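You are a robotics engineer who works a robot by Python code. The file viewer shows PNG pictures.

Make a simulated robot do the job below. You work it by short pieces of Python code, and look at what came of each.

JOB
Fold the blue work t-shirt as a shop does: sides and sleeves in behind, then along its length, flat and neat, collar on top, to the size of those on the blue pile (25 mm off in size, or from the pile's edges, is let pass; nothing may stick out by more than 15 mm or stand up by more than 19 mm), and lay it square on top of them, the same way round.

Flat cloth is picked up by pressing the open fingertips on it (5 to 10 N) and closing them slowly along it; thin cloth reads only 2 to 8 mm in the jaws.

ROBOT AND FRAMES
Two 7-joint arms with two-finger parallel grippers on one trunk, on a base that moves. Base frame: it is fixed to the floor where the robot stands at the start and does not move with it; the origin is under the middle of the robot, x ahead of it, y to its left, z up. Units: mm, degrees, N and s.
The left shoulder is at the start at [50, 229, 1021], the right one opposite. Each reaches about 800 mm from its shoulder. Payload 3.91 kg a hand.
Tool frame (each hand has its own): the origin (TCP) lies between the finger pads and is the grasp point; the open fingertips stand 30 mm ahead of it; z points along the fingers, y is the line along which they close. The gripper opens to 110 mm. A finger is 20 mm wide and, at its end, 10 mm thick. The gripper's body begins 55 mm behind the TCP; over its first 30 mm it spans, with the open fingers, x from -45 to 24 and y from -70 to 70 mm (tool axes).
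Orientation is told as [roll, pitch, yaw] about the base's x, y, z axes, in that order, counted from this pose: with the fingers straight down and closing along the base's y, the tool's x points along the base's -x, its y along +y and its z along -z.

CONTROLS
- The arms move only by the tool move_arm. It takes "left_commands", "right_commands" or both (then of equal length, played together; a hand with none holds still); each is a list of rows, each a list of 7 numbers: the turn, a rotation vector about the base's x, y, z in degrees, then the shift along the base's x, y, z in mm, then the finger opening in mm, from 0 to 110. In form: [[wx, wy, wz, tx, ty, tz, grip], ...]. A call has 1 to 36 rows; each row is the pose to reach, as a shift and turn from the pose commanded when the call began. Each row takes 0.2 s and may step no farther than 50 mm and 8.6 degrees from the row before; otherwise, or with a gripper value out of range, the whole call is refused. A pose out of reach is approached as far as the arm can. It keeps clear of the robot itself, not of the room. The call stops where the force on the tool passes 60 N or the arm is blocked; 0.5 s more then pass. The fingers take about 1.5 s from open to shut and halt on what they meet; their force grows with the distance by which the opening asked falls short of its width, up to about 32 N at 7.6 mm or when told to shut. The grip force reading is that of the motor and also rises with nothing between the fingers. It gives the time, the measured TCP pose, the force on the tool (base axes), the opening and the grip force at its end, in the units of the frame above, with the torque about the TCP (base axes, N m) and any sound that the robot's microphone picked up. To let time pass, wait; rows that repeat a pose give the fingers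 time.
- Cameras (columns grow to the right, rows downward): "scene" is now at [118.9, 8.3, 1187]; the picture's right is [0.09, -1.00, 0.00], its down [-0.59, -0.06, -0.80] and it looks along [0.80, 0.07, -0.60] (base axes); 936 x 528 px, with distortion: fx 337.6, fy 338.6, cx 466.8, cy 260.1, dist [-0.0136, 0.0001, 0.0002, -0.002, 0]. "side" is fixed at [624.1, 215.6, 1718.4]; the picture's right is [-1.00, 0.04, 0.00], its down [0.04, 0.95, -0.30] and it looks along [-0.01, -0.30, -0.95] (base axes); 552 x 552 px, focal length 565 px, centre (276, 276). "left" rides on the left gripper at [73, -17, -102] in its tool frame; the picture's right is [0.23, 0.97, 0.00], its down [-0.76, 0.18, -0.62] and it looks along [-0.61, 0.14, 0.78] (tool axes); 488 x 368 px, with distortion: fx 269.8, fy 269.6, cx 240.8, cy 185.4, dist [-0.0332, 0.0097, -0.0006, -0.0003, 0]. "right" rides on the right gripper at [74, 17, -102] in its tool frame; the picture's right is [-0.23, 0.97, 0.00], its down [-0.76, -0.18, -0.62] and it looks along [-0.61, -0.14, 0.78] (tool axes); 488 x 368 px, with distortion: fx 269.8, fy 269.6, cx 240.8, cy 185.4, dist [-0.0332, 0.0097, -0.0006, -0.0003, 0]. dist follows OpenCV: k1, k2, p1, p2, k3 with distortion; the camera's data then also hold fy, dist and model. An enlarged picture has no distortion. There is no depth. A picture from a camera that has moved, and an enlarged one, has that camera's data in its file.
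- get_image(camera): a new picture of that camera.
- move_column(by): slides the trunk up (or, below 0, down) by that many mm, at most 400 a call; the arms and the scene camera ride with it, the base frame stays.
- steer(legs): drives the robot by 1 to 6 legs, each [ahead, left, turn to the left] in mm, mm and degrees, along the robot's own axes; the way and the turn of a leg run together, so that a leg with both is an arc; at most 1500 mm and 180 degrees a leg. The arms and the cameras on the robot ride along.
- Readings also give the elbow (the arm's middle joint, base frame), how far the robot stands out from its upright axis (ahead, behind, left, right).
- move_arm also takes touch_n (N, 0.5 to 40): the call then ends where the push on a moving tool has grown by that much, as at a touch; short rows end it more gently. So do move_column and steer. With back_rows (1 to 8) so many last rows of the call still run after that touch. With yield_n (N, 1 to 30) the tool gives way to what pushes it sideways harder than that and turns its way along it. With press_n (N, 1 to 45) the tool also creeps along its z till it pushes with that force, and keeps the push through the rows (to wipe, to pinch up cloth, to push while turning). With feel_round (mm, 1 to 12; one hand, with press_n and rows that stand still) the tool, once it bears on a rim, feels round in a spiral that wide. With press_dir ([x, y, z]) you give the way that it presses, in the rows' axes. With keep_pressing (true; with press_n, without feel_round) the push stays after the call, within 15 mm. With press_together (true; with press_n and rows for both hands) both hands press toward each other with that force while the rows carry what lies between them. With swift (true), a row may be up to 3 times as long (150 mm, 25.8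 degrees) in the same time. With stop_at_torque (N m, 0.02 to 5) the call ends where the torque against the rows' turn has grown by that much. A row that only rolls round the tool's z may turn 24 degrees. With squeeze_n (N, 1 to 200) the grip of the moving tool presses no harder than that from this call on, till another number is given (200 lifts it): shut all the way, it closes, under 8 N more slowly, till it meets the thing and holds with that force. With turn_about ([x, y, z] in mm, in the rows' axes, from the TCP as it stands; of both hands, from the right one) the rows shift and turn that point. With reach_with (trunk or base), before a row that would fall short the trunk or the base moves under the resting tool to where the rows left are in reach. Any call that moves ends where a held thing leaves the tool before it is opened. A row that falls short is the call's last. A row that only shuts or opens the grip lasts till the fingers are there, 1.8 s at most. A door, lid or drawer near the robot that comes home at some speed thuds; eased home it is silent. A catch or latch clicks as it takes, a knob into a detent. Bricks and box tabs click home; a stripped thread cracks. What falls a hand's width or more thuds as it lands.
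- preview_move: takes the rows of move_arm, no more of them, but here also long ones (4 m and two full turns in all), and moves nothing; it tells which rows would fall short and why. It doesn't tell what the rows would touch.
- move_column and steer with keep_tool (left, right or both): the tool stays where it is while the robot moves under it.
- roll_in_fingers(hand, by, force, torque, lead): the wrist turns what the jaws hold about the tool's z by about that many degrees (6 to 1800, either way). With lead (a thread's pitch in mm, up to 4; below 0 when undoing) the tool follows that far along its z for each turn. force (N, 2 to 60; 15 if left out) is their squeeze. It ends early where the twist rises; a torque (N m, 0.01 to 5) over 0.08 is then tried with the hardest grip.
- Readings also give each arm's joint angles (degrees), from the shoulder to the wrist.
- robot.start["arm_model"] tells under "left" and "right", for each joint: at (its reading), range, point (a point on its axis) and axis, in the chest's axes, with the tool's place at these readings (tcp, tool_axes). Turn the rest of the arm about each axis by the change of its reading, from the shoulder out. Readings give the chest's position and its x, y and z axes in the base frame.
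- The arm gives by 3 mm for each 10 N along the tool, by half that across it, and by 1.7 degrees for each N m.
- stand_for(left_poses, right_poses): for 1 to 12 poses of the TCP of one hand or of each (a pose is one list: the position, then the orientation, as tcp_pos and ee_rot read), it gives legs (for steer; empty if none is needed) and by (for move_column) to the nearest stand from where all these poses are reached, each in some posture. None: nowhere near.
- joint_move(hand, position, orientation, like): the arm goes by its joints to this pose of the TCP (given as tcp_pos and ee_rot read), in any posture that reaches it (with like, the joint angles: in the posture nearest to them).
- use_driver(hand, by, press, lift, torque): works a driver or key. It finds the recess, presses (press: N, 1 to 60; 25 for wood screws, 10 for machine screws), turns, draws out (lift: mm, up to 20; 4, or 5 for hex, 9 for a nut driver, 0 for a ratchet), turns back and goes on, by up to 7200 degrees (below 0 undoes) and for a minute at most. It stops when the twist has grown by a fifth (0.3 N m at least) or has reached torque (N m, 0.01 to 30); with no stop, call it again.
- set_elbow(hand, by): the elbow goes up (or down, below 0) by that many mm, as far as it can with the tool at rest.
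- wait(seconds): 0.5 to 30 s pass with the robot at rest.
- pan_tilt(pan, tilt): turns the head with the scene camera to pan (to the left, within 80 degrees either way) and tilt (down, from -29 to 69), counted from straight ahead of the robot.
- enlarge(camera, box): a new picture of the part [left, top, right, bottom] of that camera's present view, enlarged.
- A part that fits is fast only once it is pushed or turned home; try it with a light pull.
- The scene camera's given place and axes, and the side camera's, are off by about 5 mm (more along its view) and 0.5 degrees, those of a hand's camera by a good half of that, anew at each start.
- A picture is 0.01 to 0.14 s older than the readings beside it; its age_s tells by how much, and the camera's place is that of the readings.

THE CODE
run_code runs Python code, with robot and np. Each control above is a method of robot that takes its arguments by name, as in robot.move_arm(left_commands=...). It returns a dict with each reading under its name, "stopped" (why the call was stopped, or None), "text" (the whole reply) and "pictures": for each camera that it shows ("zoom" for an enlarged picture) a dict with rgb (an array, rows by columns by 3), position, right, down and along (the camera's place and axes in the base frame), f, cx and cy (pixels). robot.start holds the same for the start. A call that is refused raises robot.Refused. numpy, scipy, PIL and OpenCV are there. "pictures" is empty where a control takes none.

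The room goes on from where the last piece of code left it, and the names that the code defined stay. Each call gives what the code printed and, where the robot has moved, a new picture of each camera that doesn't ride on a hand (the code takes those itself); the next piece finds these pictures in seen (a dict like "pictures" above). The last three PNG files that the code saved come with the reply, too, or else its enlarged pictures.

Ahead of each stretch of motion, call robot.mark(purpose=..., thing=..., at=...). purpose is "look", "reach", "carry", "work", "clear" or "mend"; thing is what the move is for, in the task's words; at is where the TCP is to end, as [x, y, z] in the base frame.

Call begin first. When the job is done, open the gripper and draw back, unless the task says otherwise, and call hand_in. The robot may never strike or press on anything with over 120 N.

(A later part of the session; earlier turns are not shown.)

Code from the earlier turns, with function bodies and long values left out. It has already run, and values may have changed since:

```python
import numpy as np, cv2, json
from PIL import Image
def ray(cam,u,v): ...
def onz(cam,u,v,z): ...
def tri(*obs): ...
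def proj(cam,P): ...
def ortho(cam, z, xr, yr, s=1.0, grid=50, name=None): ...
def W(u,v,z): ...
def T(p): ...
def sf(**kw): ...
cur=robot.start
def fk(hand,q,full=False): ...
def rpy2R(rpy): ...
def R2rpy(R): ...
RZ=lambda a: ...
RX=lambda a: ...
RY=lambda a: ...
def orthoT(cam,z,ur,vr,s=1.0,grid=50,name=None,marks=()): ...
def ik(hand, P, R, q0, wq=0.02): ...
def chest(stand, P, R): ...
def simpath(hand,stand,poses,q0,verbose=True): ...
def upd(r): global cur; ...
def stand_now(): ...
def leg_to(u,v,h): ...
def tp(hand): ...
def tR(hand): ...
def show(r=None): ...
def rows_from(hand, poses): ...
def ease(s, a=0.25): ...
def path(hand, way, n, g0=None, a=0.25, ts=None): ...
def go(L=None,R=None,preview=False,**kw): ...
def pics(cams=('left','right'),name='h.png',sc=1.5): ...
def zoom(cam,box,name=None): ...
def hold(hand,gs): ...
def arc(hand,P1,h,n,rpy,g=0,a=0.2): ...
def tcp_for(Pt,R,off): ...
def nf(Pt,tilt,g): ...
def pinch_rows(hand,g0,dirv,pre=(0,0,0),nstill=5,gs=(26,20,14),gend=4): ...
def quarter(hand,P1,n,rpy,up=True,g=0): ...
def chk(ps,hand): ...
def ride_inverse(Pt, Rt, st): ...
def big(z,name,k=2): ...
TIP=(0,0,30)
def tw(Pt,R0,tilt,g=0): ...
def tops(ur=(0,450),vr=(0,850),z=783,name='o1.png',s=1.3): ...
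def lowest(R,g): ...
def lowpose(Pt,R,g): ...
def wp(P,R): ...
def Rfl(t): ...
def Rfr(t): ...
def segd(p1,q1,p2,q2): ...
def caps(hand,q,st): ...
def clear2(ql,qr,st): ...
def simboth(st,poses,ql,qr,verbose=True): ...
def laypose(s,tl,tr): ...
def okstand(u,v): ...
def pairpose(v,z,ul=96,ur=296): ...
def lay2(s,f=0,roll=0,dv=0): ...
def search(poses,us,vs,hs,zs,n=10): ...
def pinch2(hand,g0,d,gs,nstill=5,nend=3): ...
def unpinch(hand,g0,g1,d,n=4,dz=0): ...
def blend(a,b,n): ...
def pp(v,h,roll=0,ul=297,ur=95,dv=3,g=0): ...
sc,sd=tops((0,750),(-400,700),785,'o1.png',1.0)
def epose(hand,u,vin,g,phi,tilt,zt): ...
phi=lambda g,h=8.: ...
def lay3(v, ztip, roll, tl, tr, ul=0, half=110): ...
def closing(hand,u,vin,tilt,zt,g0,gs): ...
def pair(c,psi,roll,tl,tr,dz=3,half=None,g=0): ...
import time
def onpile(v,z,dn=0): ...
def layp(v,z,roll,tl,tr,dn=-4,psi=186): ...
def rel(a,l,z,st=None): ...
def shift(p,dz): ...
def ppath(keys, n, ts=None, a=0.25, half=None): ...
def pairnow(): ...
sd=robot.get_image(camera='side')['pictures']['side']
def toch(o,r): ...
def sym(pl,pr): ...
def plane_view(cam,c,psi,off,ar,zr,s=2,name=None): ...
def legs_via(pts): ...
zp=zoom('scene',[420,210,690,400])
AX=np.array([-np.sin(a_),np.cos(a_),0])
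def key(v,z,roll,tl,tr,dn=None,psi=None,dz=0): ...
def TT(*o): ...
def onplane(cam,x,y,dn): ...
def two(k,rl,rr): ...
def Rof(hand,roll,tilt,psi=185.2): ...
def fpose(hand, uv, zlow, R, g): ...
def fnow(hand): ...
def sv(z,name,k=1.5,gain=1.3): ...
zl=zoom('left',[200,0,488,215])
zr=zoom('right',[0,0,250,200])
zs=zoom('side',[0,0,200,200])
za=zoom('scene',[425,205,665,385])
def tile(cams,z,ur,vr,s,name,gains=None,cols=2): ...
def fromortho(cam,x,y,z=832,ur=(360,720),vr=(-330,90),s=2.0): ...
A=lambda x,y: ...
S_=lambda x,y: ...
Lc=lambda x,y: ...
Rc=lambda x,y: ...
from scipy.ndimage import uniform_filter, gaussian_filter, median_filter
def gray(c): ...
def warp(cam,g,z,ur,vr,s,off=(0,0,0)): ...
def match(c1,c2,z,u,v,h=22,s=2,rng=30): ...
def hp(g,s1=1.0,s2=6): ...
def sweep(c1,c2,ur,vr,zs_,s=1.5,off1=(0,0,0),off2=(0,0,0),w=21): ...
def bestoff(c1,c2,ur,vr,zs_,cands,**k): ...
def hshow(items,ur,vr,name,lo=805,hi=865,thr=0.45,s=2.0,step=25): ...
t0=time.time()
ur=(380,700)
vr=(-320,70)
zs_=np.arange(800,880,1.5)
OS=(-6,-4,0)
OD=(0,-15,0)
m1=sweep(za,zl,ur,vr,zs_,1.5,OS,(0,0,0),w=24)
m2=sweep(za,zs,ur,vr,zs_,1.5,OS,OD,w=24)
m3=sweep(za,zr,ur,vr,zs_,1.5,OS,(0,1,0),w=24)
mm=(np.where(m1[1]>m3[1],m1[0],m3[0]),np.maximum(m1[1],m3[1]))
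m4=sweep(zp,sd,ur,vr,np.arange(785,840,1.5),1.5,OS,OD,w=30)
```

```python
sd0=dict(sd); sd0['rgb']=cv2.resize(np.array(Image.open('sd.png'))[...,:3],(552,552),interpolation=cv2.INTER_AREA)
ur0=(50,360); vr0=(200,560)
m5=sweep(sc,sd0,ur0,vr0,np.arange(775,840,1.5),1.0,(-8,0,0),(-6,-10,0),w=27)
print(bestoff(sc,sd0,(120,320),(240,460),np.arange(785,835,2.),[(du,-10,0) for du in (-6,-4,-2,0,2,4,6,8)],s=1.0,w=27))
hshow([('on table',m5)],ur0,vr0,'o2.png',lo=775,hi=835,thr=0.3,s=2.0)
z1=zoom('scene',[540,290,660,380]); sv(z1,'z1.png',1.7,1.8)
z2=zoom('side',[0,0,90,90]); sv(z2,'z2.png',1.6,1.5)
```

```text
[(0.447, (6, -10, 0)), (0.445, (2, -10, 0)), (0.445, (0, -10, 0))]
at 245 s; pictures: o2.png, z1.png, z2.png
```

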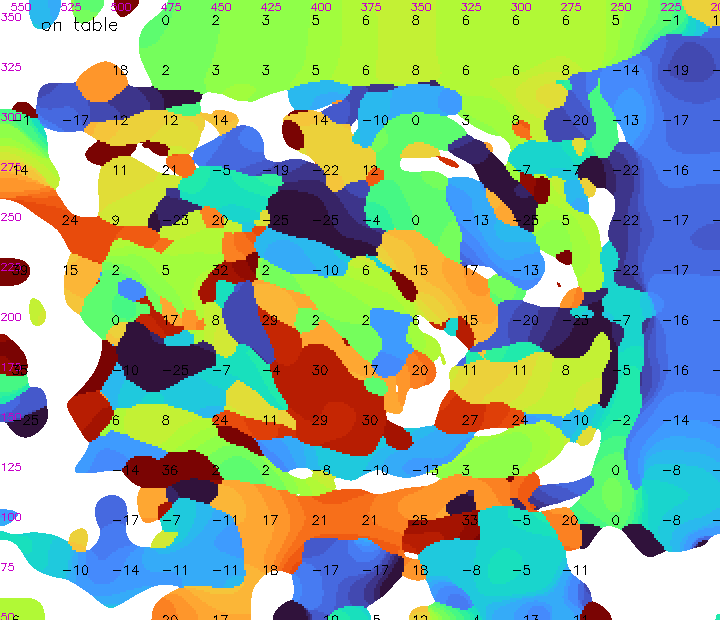

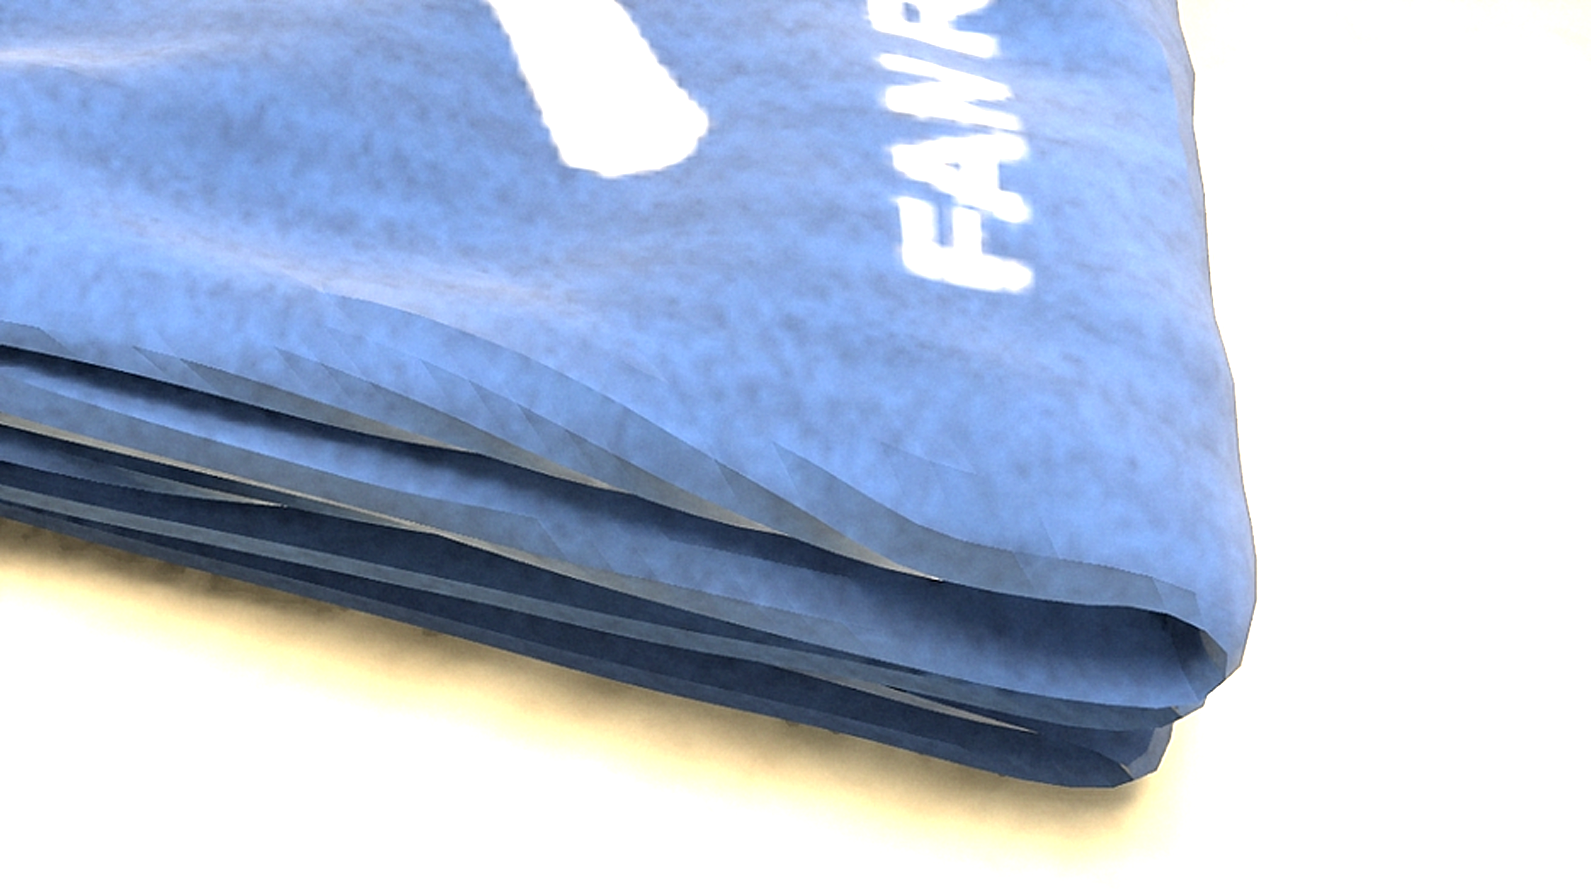

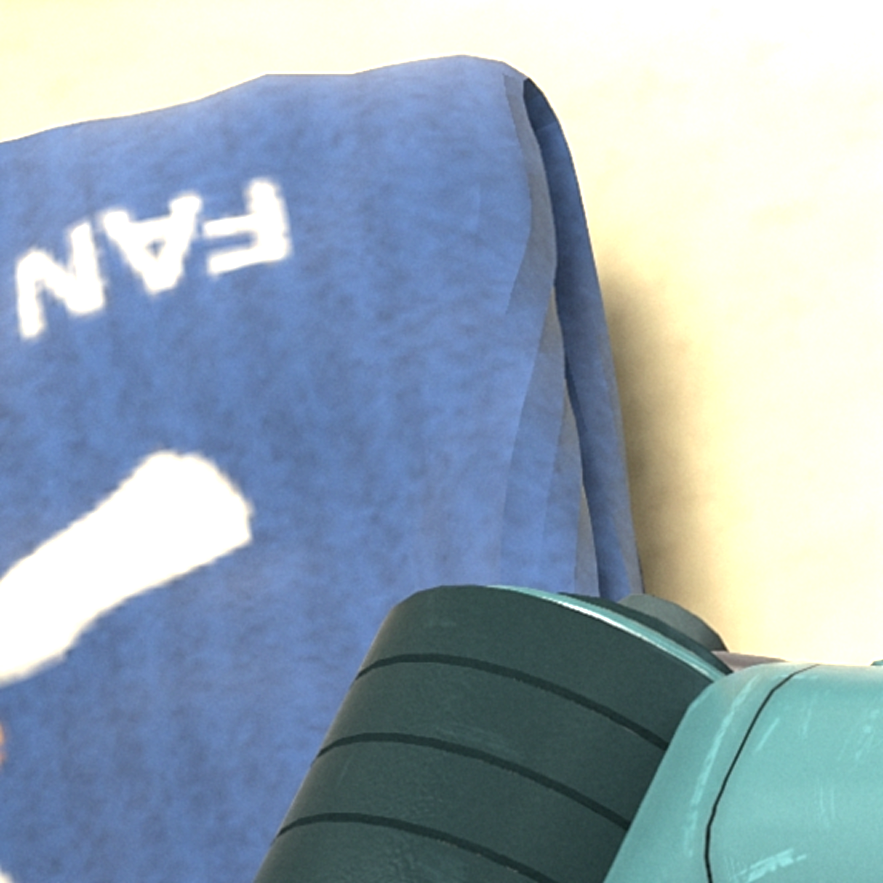

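```python
def tpose(hand,uv,zlow,roll,tilt,g=3,psi=185.2):
    R=Rof(hand,roll,tilt,psi); P=np.array([uv[0],uv[1],0.])-R@TIP; P[2]=zlow-(R@lowest(R,g))[2]; return P,R,g
ZL0=829
a=tpose('left',(433,-22),ZL0,0,15); b=tpose('right',(637,2),ZL0,0,-10)
a1=tpose('left',(431,-16),ZL0+35,3,15.5); b1=tpose('right',(636,8),ZL0+35,-1,-10)
L=path('left',[a1,a],9,ts=[0.62,1],a=0.3); R=path('right',[b1,b],9,ts=[0.62,1],a=0.3)
L=[(p,r,3) for p,r,g in L]; R=[(p,r,3) for p,r,g in R]
o=simboth(stand_now(),[((l[0],l[1]),(r[0],r[1])) for l,r in list(zip(L,R))[2::3]],cur['left_joint angles'],cur['right_joint angles'],verbose=False); print(o[2:],chk(L,'left'),chk(R,'right'))
t=go(L+[tpose('left',(431,5),818,0,15)],R+[tpose('right',(635,25),818,0,-10)],preview=True)
za0=za
if 'every row' in t and o[3]>8:
    robot.mark(purpose='mend',thing='shoulders of the blue work t-shirt (draw them over the hem)',at=[float(x) for x in W(*L[-1][0])])
    go(L,R)
    r=upd(robot.move_arm(left_commands=hold('left',[3]*7),right_commands=hold('right',[3]*7),press_n=2.2,press_dir=[0,0,-1],keep_pressing=True)); show()
    for h in ('left','right'): print(h,(tp(h)+tR(h)@lowest(tR(h),cur[h+'_opening'])).round(1))
    za=zoom('scene',[425,205,665,385]); H=pics(); sv(za,'z1.png',1.5,1.3)
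```

```text
(np.float64(0.005991258719261258), 26) (np.float64(23.8), np.float64(2.3)) (np.float64(20.1), np.float64(1.8))
every row is in reach
t 247.4 stopped None stand [ -42.1 -195.7   38.4 1120.7]
left tcp [425.3 -22.6 859.9] rpy [   0.3   14.8 -174.7] F [-0.1 -0.5  0.2] open 2.7 gf 0.1 elb [ 141.  120. 1160.] q [ 100.  -15. -119.   66.  -79.   55.   46.]
right tcp [632.4   1.3 860.7] rpy [  0.1 -10.1   5. ] F [-0.  -0.3  0.8] open 3.4 gf 0.1 elb [ 430. -239. 1121.] q [  92.   22. -114.   45.  -80.   69. -124.]
["left joints allow a turn about the tool's z of: [220.0, -130.0]", "right joints allow a turn about the tool's z of: [300.0, -40.0]", 'stops so far: 1']
t 249.0 stopped None stand [ -42.1 -195.7   38.4 1120.7]
left tcp [425.2 -22.5 855.2] rpy [   0.3   14.9 -174.7] F [ 0.  -0.6  0.7] open 2.7 gf 0.0 elb [ 141.  119. 1157.] q [  99.  -15. -120.   66.  -79.   54.   47.]
right tcp [632.    1.1 857.8] rpy [  0.1 -10.1   5.1] F [-0.3 -0.4  1. ] open 3.4 gf 0.2 elb [ 430. -240. 1119.] q [  91.   22. -114.   45.  -80.   68. -124.]
left [422.2 -11.6 823.6]
right [628.4 -10.9 826.5]
at 249 s; pictures: scene, side, h.png, z1.png
```

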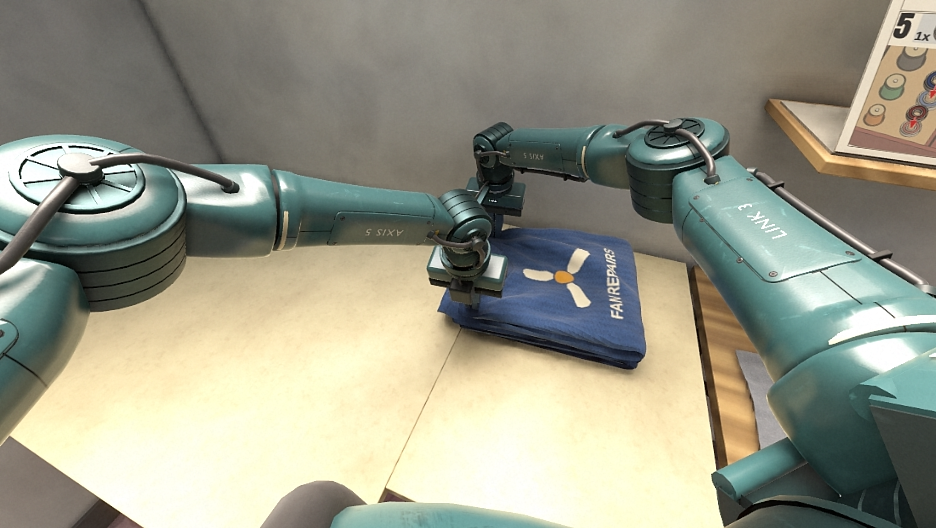

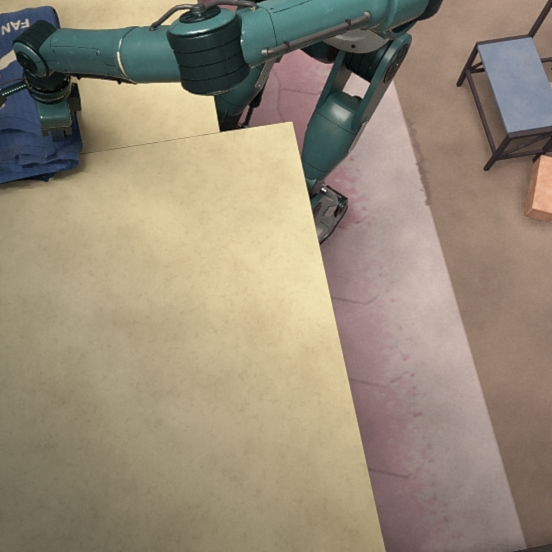

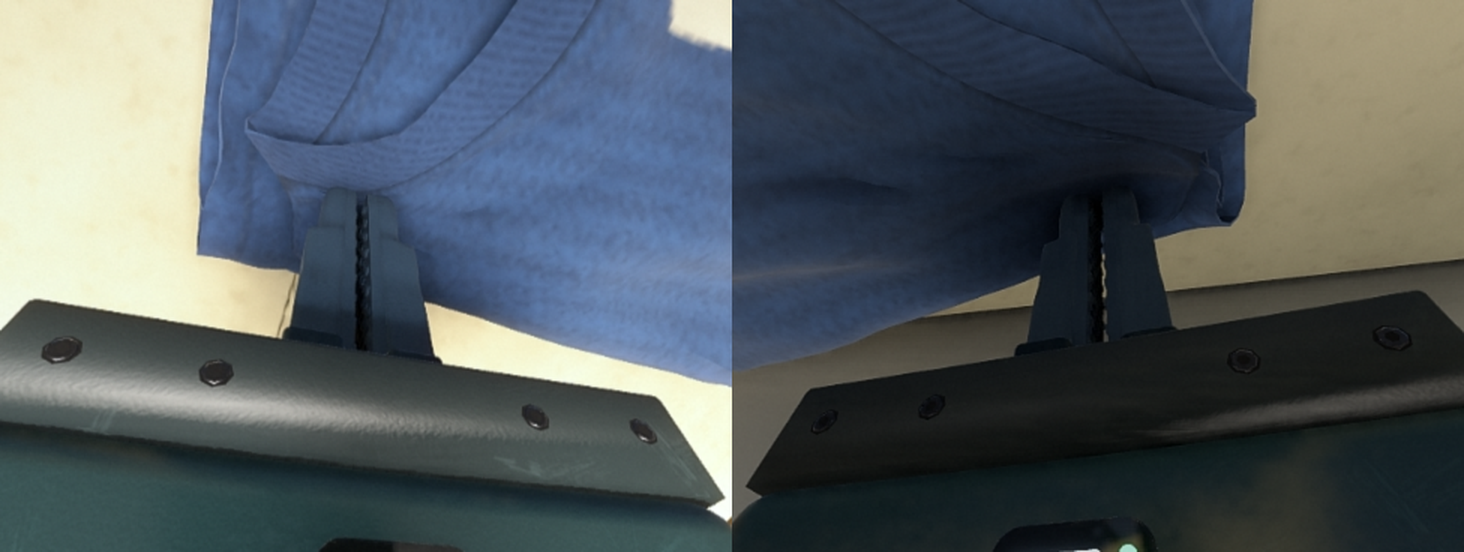

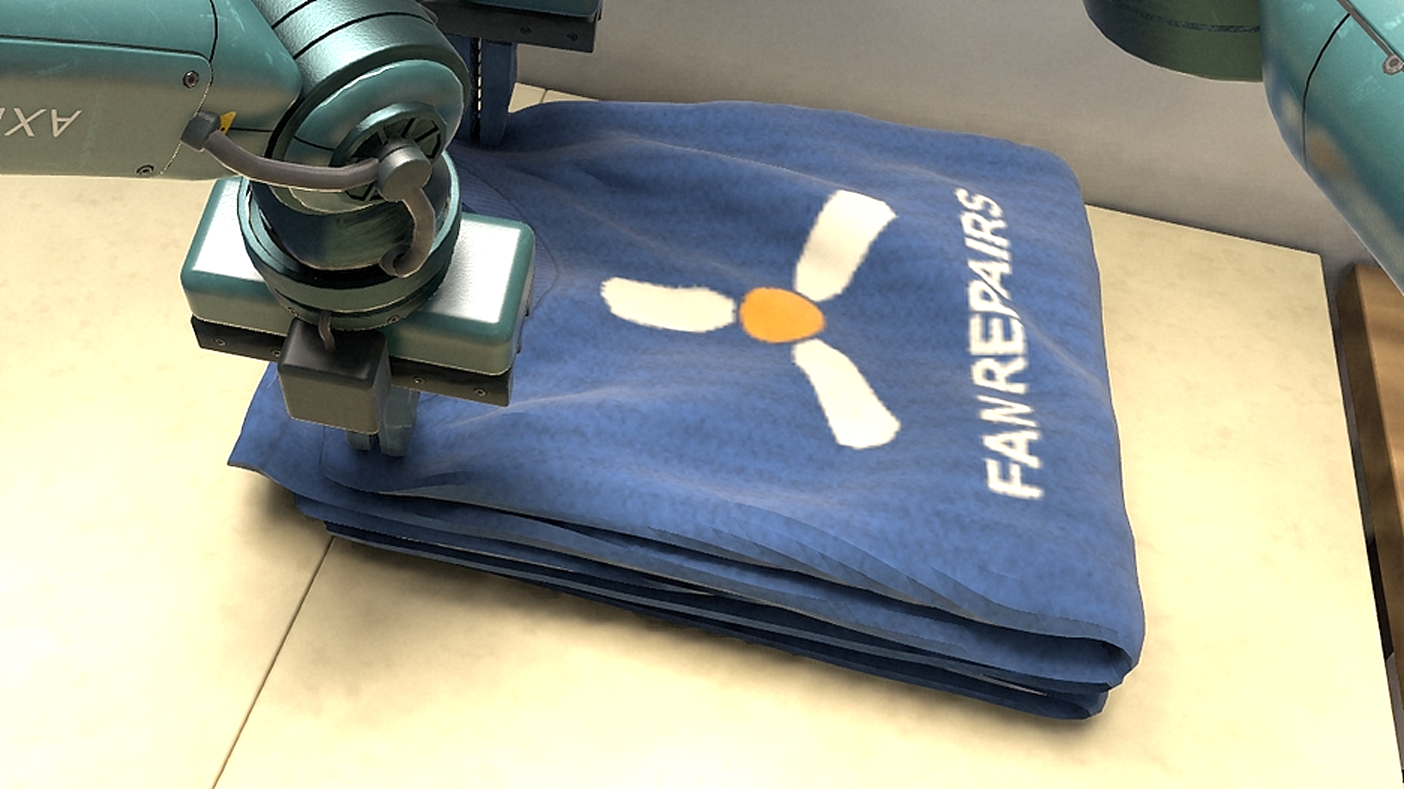

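```python
H0=H; za1=za; zs0=zs
def drag(dl,dr,n,N=2.2):
    Pl,Rl,Pr,Rr=tp('left'),tR('left'),tp('right'),tR('right'); s=np.r_[0,0,ease(np.arange(1,n+1)/n,0.3)]
    L=[(Pl+AX*dl*x,Rl,3) for x in s]; R=[(Pr+AX*dr*x,Rr,3) for x in s]
    robot.mark(purpose='mend',thing='shoulders of the blue work t-shirt (draw them over the hem)',at=[float(x) for x in W(*L[-1][0])])
    go(L,R,press_n=N,press_dir=[0,0,-1],keep_pressing=True)
    for h in ('left','right'): print(h,(tp(h)+tR(h)@lowest(tR(h),cur[h+'_opening'])).round(1))
drag(13,10,6)
za=zoom('scene',[425,205,665,385]); zs=zoom('side',[0,0,200,200]); H=pics()
def ana(a,b,name,k=1.5,gain=1.5):
    ga,gb=gray(a),gray(b); im=np.clip(np.dstack([ga,gb,gb])*gain,0,255).astype(np.uint8); Image.fromarray(cv2.resize(im,None,fx=k,fy=k,interpolation=cv2.INTER_CUBIC)).save(name)
ana(za1,za,'z1.png')
tile([H0['left'],H['left'],H0['right'],H['right']],826,(370,690),(-80,90),2.4,'o1.png',[1.2,1.2,2,2],cols=4)
```

```text
t 250.9 stopped None stand [ -42.1 -195.7   38.4 1120.7]
left tcp [424.  -10.  851.4] rpy [   0.4   14.8 -174.7] F [-0.1 -1.2  0.8] open 2.7 gf 0.0 elb [ 139.  127. 1155.] q [  99.  -14. -120.   67.  -79.   54.   46.]
right tcp [631.9  10.7 855.5] rpy [  0.1 -10.1   5.1] F [-0.1 -1.   1.1] open 3.4 gf 0.1 elb [ 426. -228. 1115.] q [  90.   20. -114.   41.  -80.   69. -125.]
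["left joints allow a turn about the tool's z of: [210.0, -130.0]", "right joints allow a turn about the tool's z of: [300.0, -40.0]", 'stops so far: 1']
left [421.    0.9 819.8]
right [628.3  -1.3 824.2]
at 251 s; pictures: scene, side, h.png, z1.png, o1.png
```

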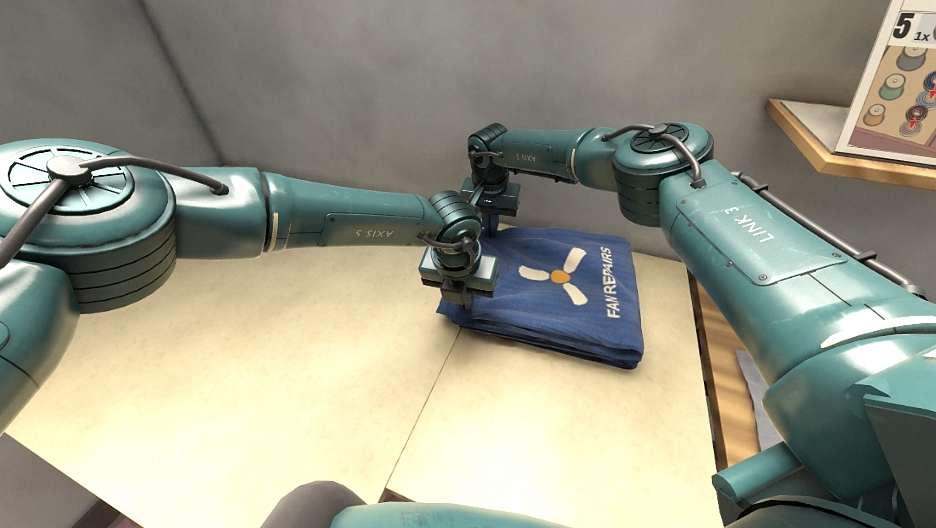

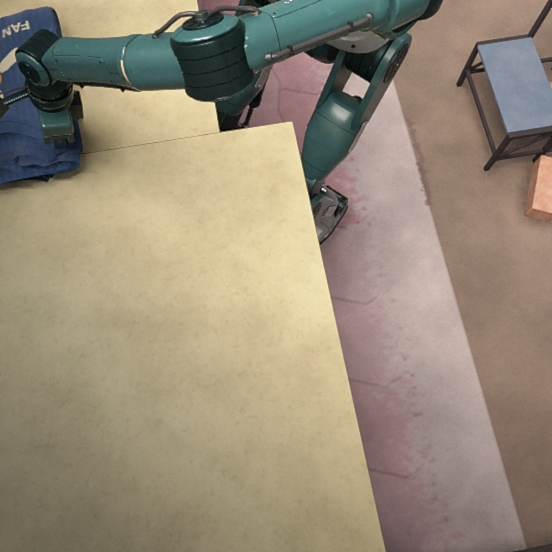

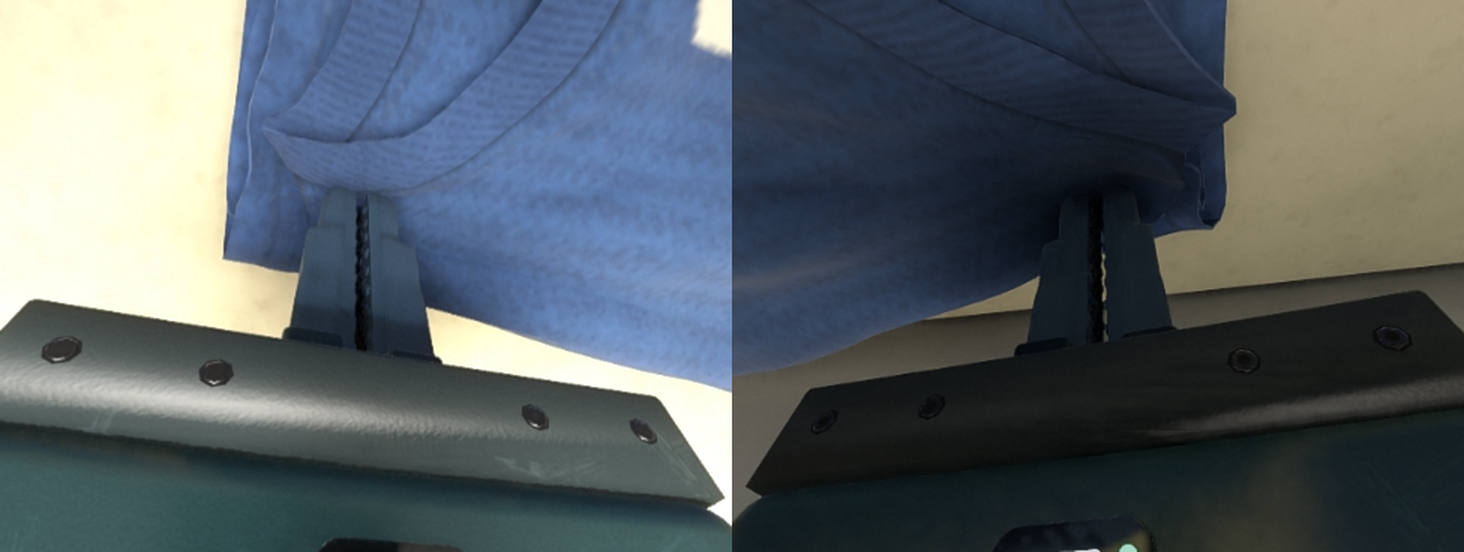

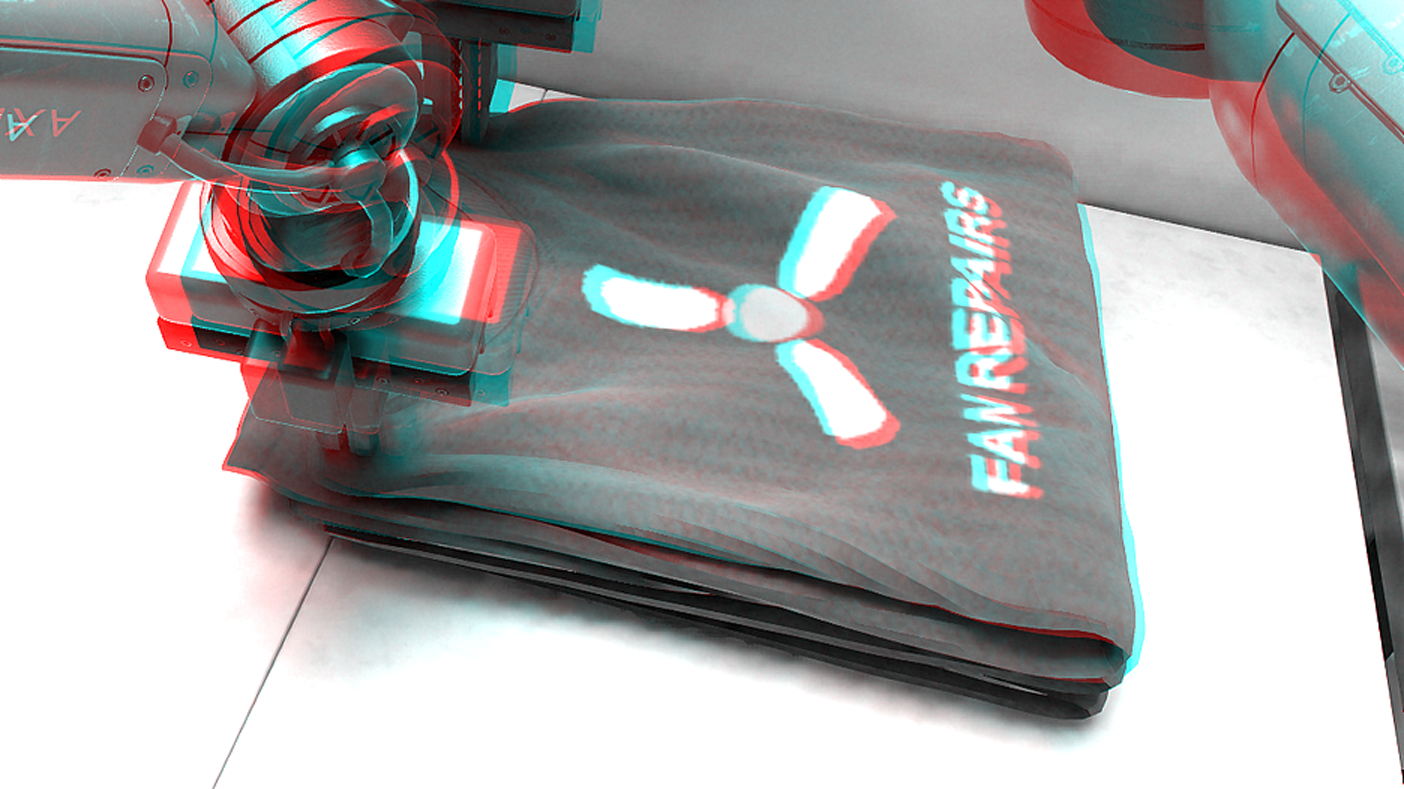

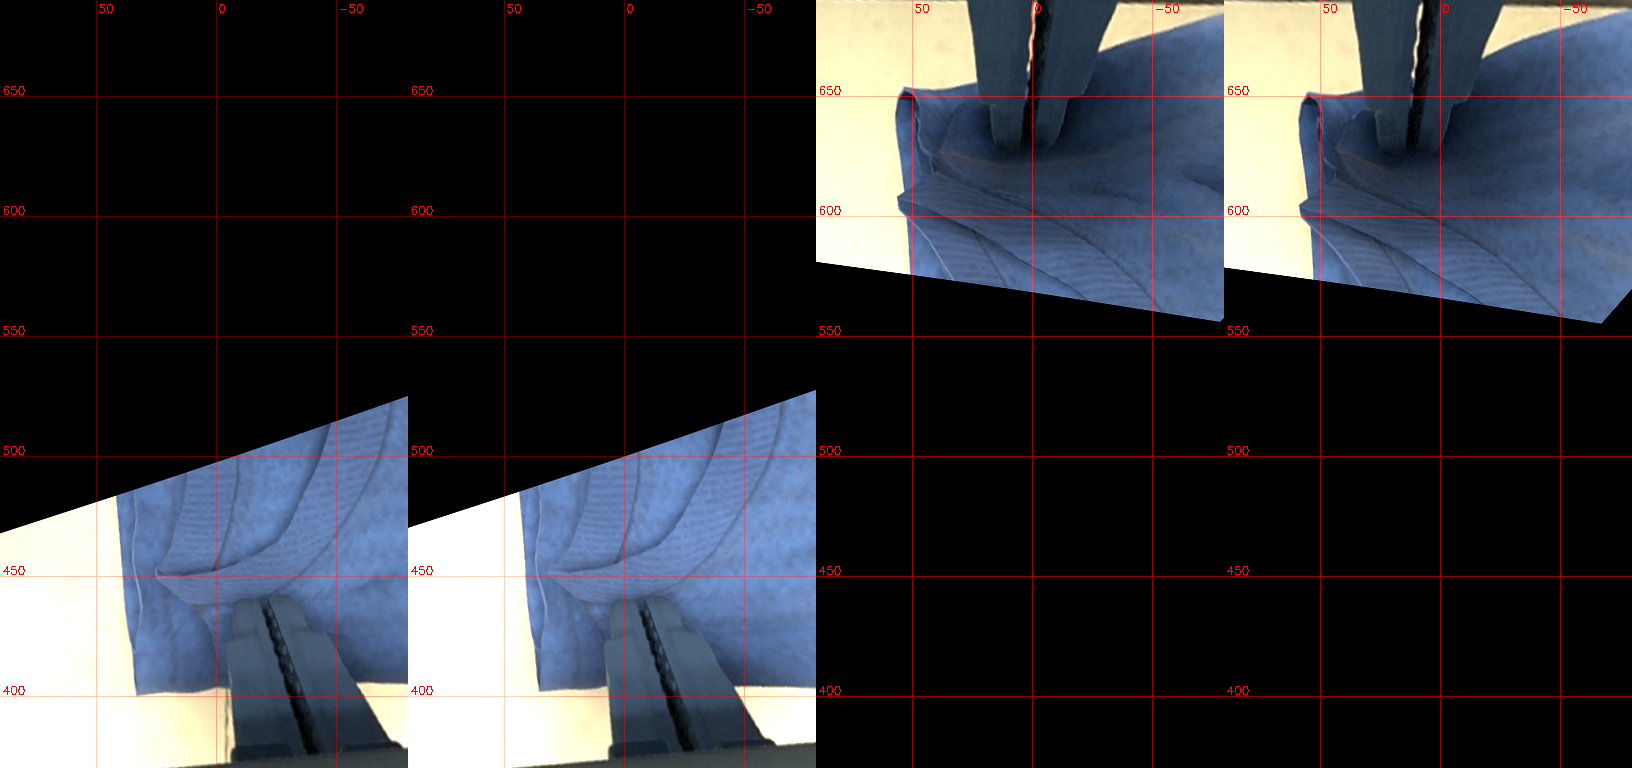

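```python
H1=H; za2=za
drag(17,14,8,N=3.0)
za=zoom('scene',[425,205,665,385]); zs=zoom('side',[0,0,200,200]); H=pics()
ana(za1,za,'z1.png')
a=[np.clip(orthoT(c,824,(375,520),(-70,90),3.5,25)*1.2,0,255) for c in (H0['left'],H1['left'],H['left'])]
b=[np.clip(orthoT(c,828,(550,680),(-70,90),3.5,25)*2.,0,255) for c in (H0['right'],H1['right'],H['right'])]
Image.fromarray(np.vstack([np.hstack(b),np.hstack(a)]).astype(np.uint8)).save('o1.png')
```

```text
t 253.3 stopped None stand [ -42.1 -195.7   38.4 1120.7]
left tcp [422.3   7.  845. ] rpy [   0.3   14.8 -174.7] F [-0.3 -0.9  0.8] open 2.7 gf 0.3 elb [ 134.  138. 1152.] q [  98.  -12. -121.   67.  -80.   53.   44.]
right tcp [630.3  25.4 851. ] rpy [  0.1 -10.    5.1] F [-0.3 -0.6  0.9] open 2.1 gf 0.0 elb [ 417. -208. 1106.] q [  89.   16. -113.   35.  -79.   69. -127.]
["left joints allow a turn about the tool's z of: [210.0, -130.0]", "right joints allow a turn about the tool's z of: [300.0, -40.0]", 'stops so far: 1']
left [419.3  18.  813.4]
right [626.6  14.  819.7]
at 253 s; pictures: scene, side, h.png, z1.png, o1.png
```

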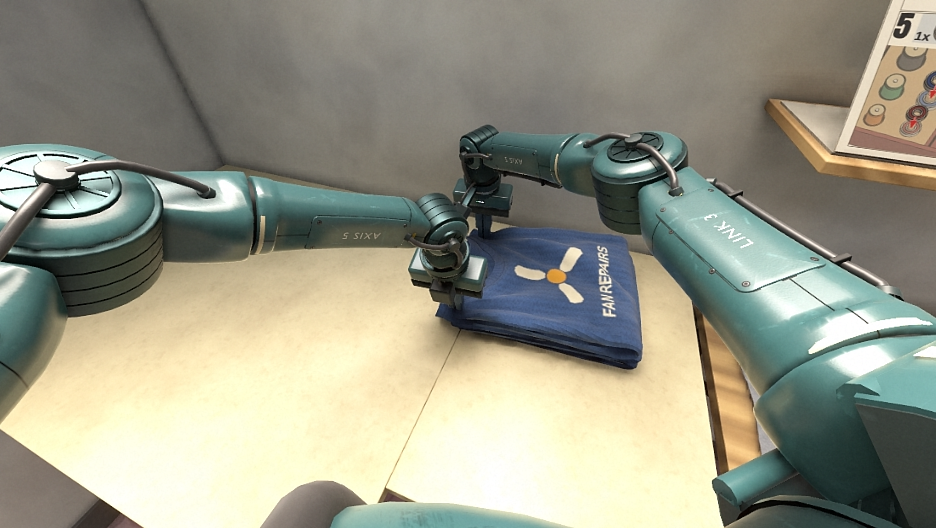

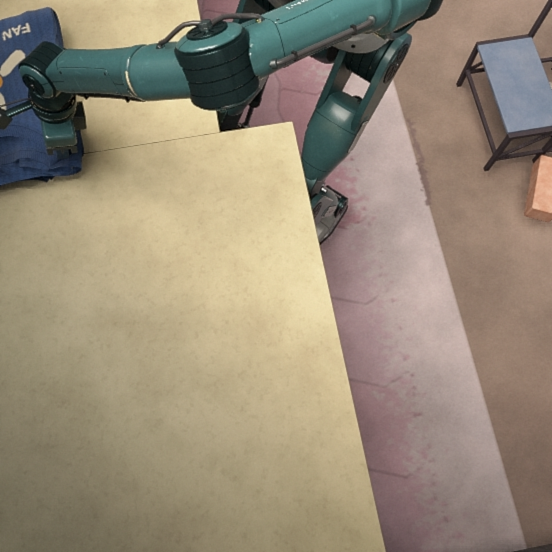

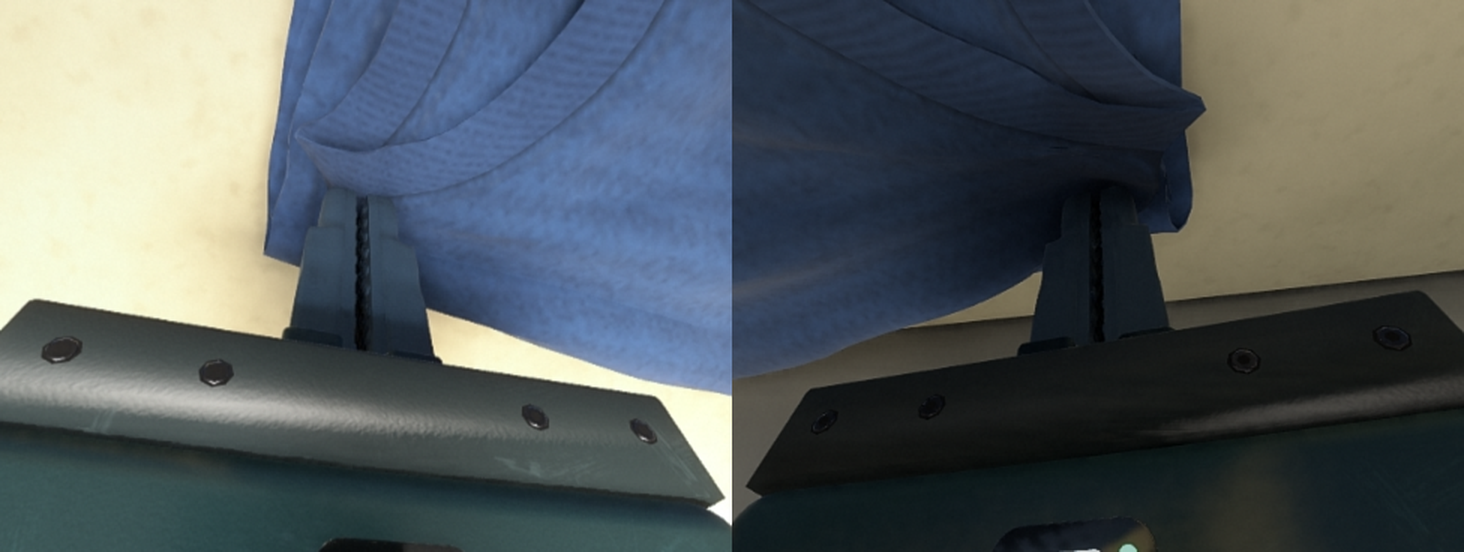

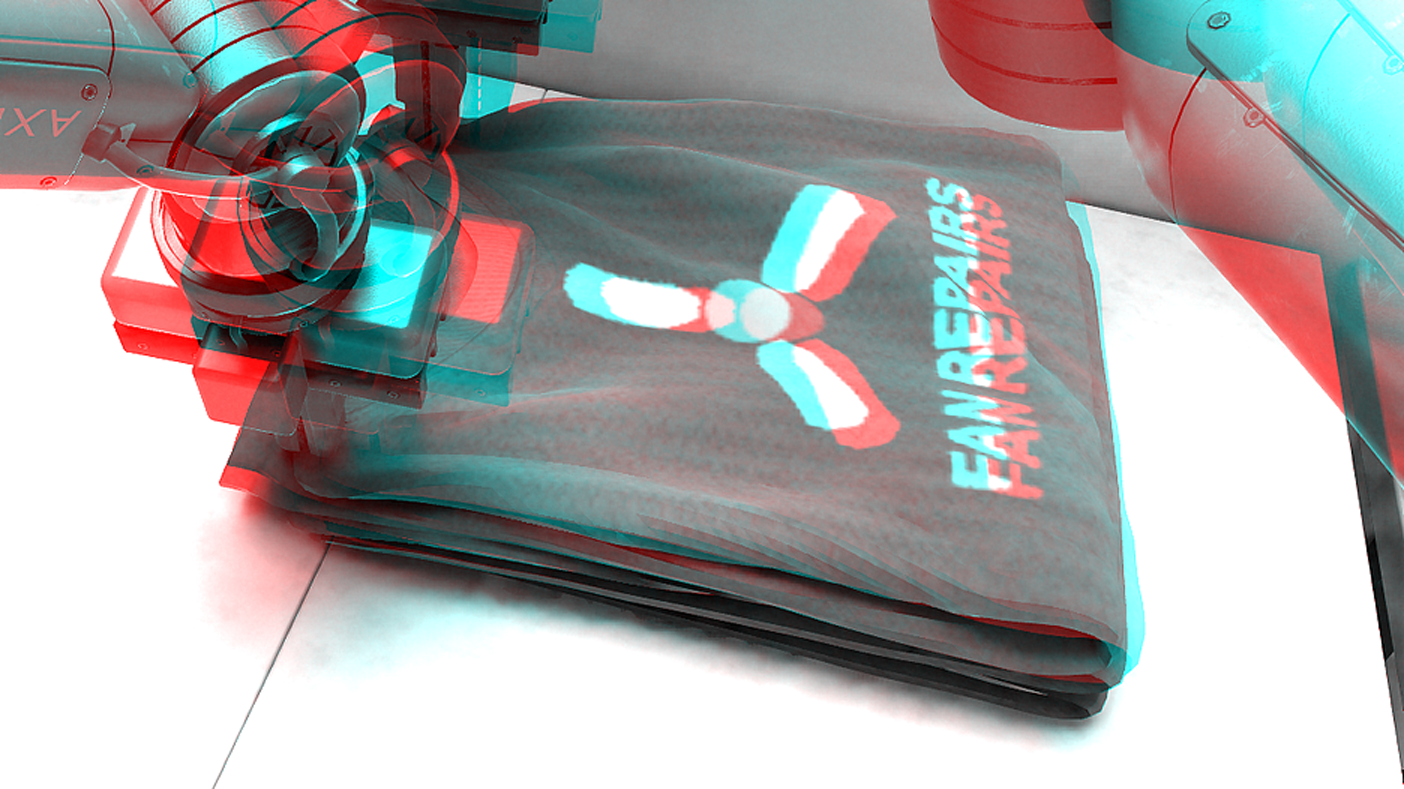

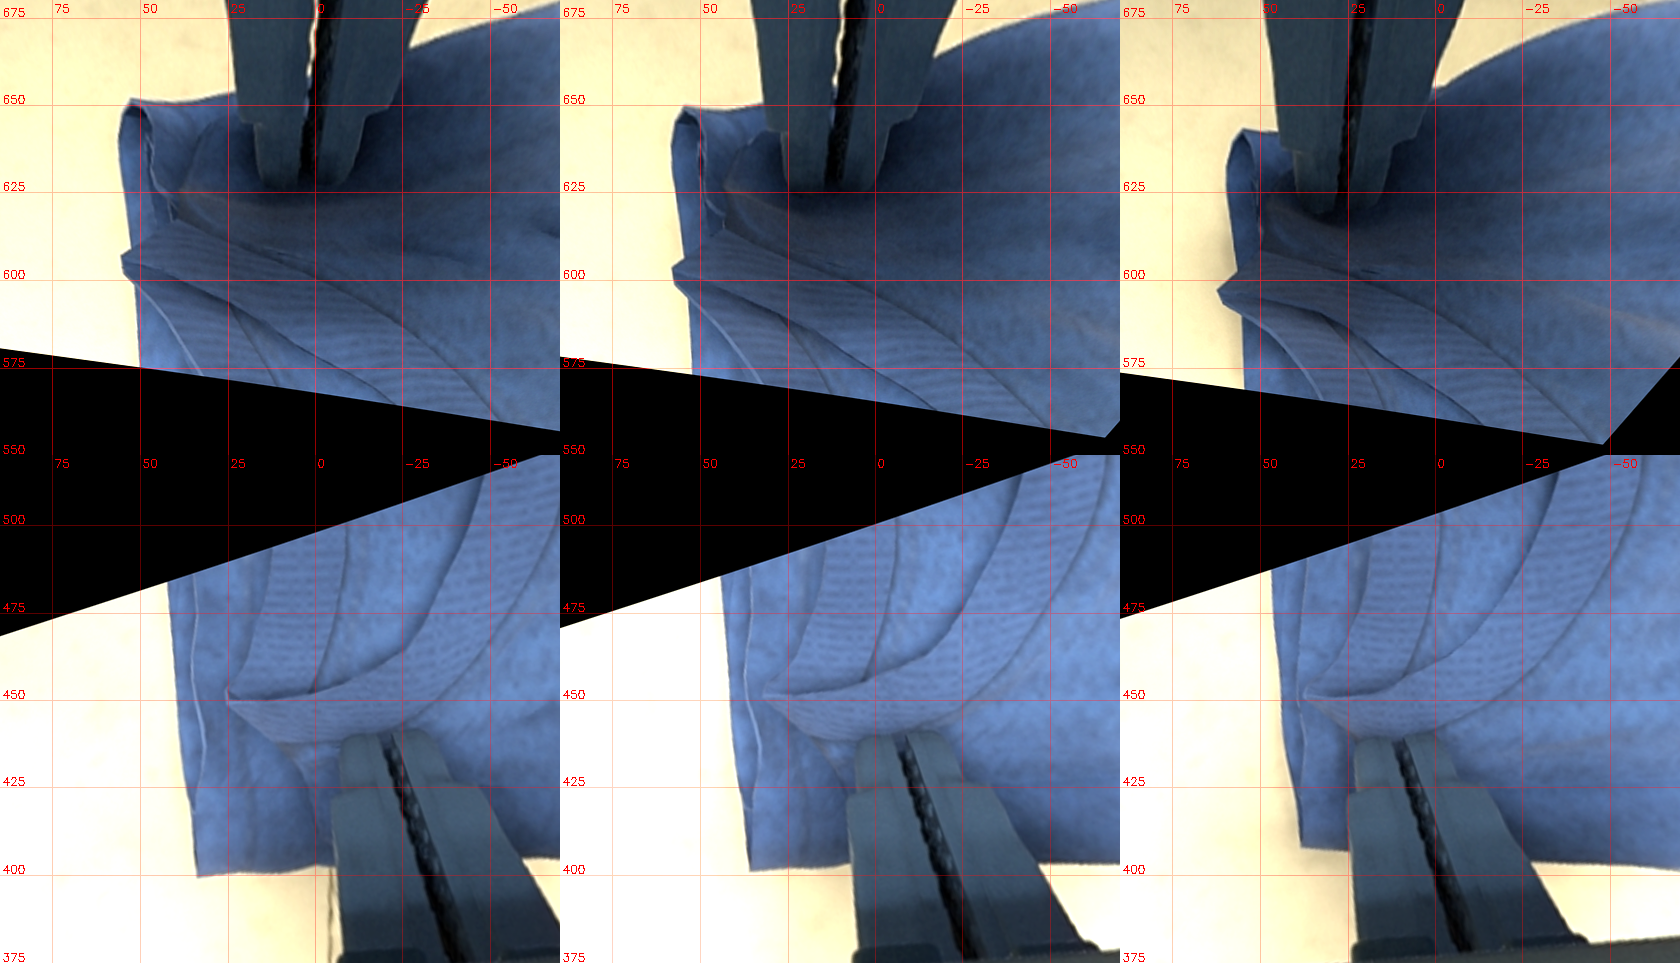

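```python
a=tpose('left',(431,9),850,0,15); b=tpose('right',(635,27),852,0,-10)
a2=tpose('left',(431,4),905,0,15); b2=tpose('right',(635,22),905,0,-10)
L=path('left',[a,a2],7,g0=3,a=0.3); R=path('right',[b,b2],7,g0=3,a=0.3)
robot.mark(purpose='clear',thing='blue work t-shirt',at=[float(x) for x in W(*L[-1][0])])
go(L,R)
za=zoom('scene',[425,205,665,385]); zs=zoom('side',[0,0,200,200]); H=pics()
zl=zoom('left',[130,0,400,200]); zr=zoom('right',[90,0,360,200])
sv(za,'z1.png',1.5,1.3)
tile([za,zs,zl,zr],830,(360,720),(-330,90),2.0,'o1.png',[1.4,1.4,1.1,2.0])
```

```text
t 255.2 stopped None stand [ -42.1 -195.7   38.4 1120.7]
left tcp [423.1   3.3 937. ] rpy [  -0.2   15.3 -174.8] F [-0.2 -0.5 -0.1] open 2.7 gf 0.0 elb [ 123.  142. 1203.] q [ 107.  -10. -114.   70.  -75.   61.   43.]
right tcp [630.   21.5 936. ] rpy [  0.1 -10.    5.2] F [-0.2 -0.1 -0.1] open 2.1 gf 0.0 elb [ 423. -225. 1153.] q [  98.   19. -112.   41.  -79.   77. -126.]
["left joints allow a turn about the tool's z of: [210.0, -140.0]", "right joints allow a turn about the tool's z of: [300.0, -40.0]", 'stops so far: 1']
at 255 s; pictures: scene, side, h.png, z1.png, o1.png
```

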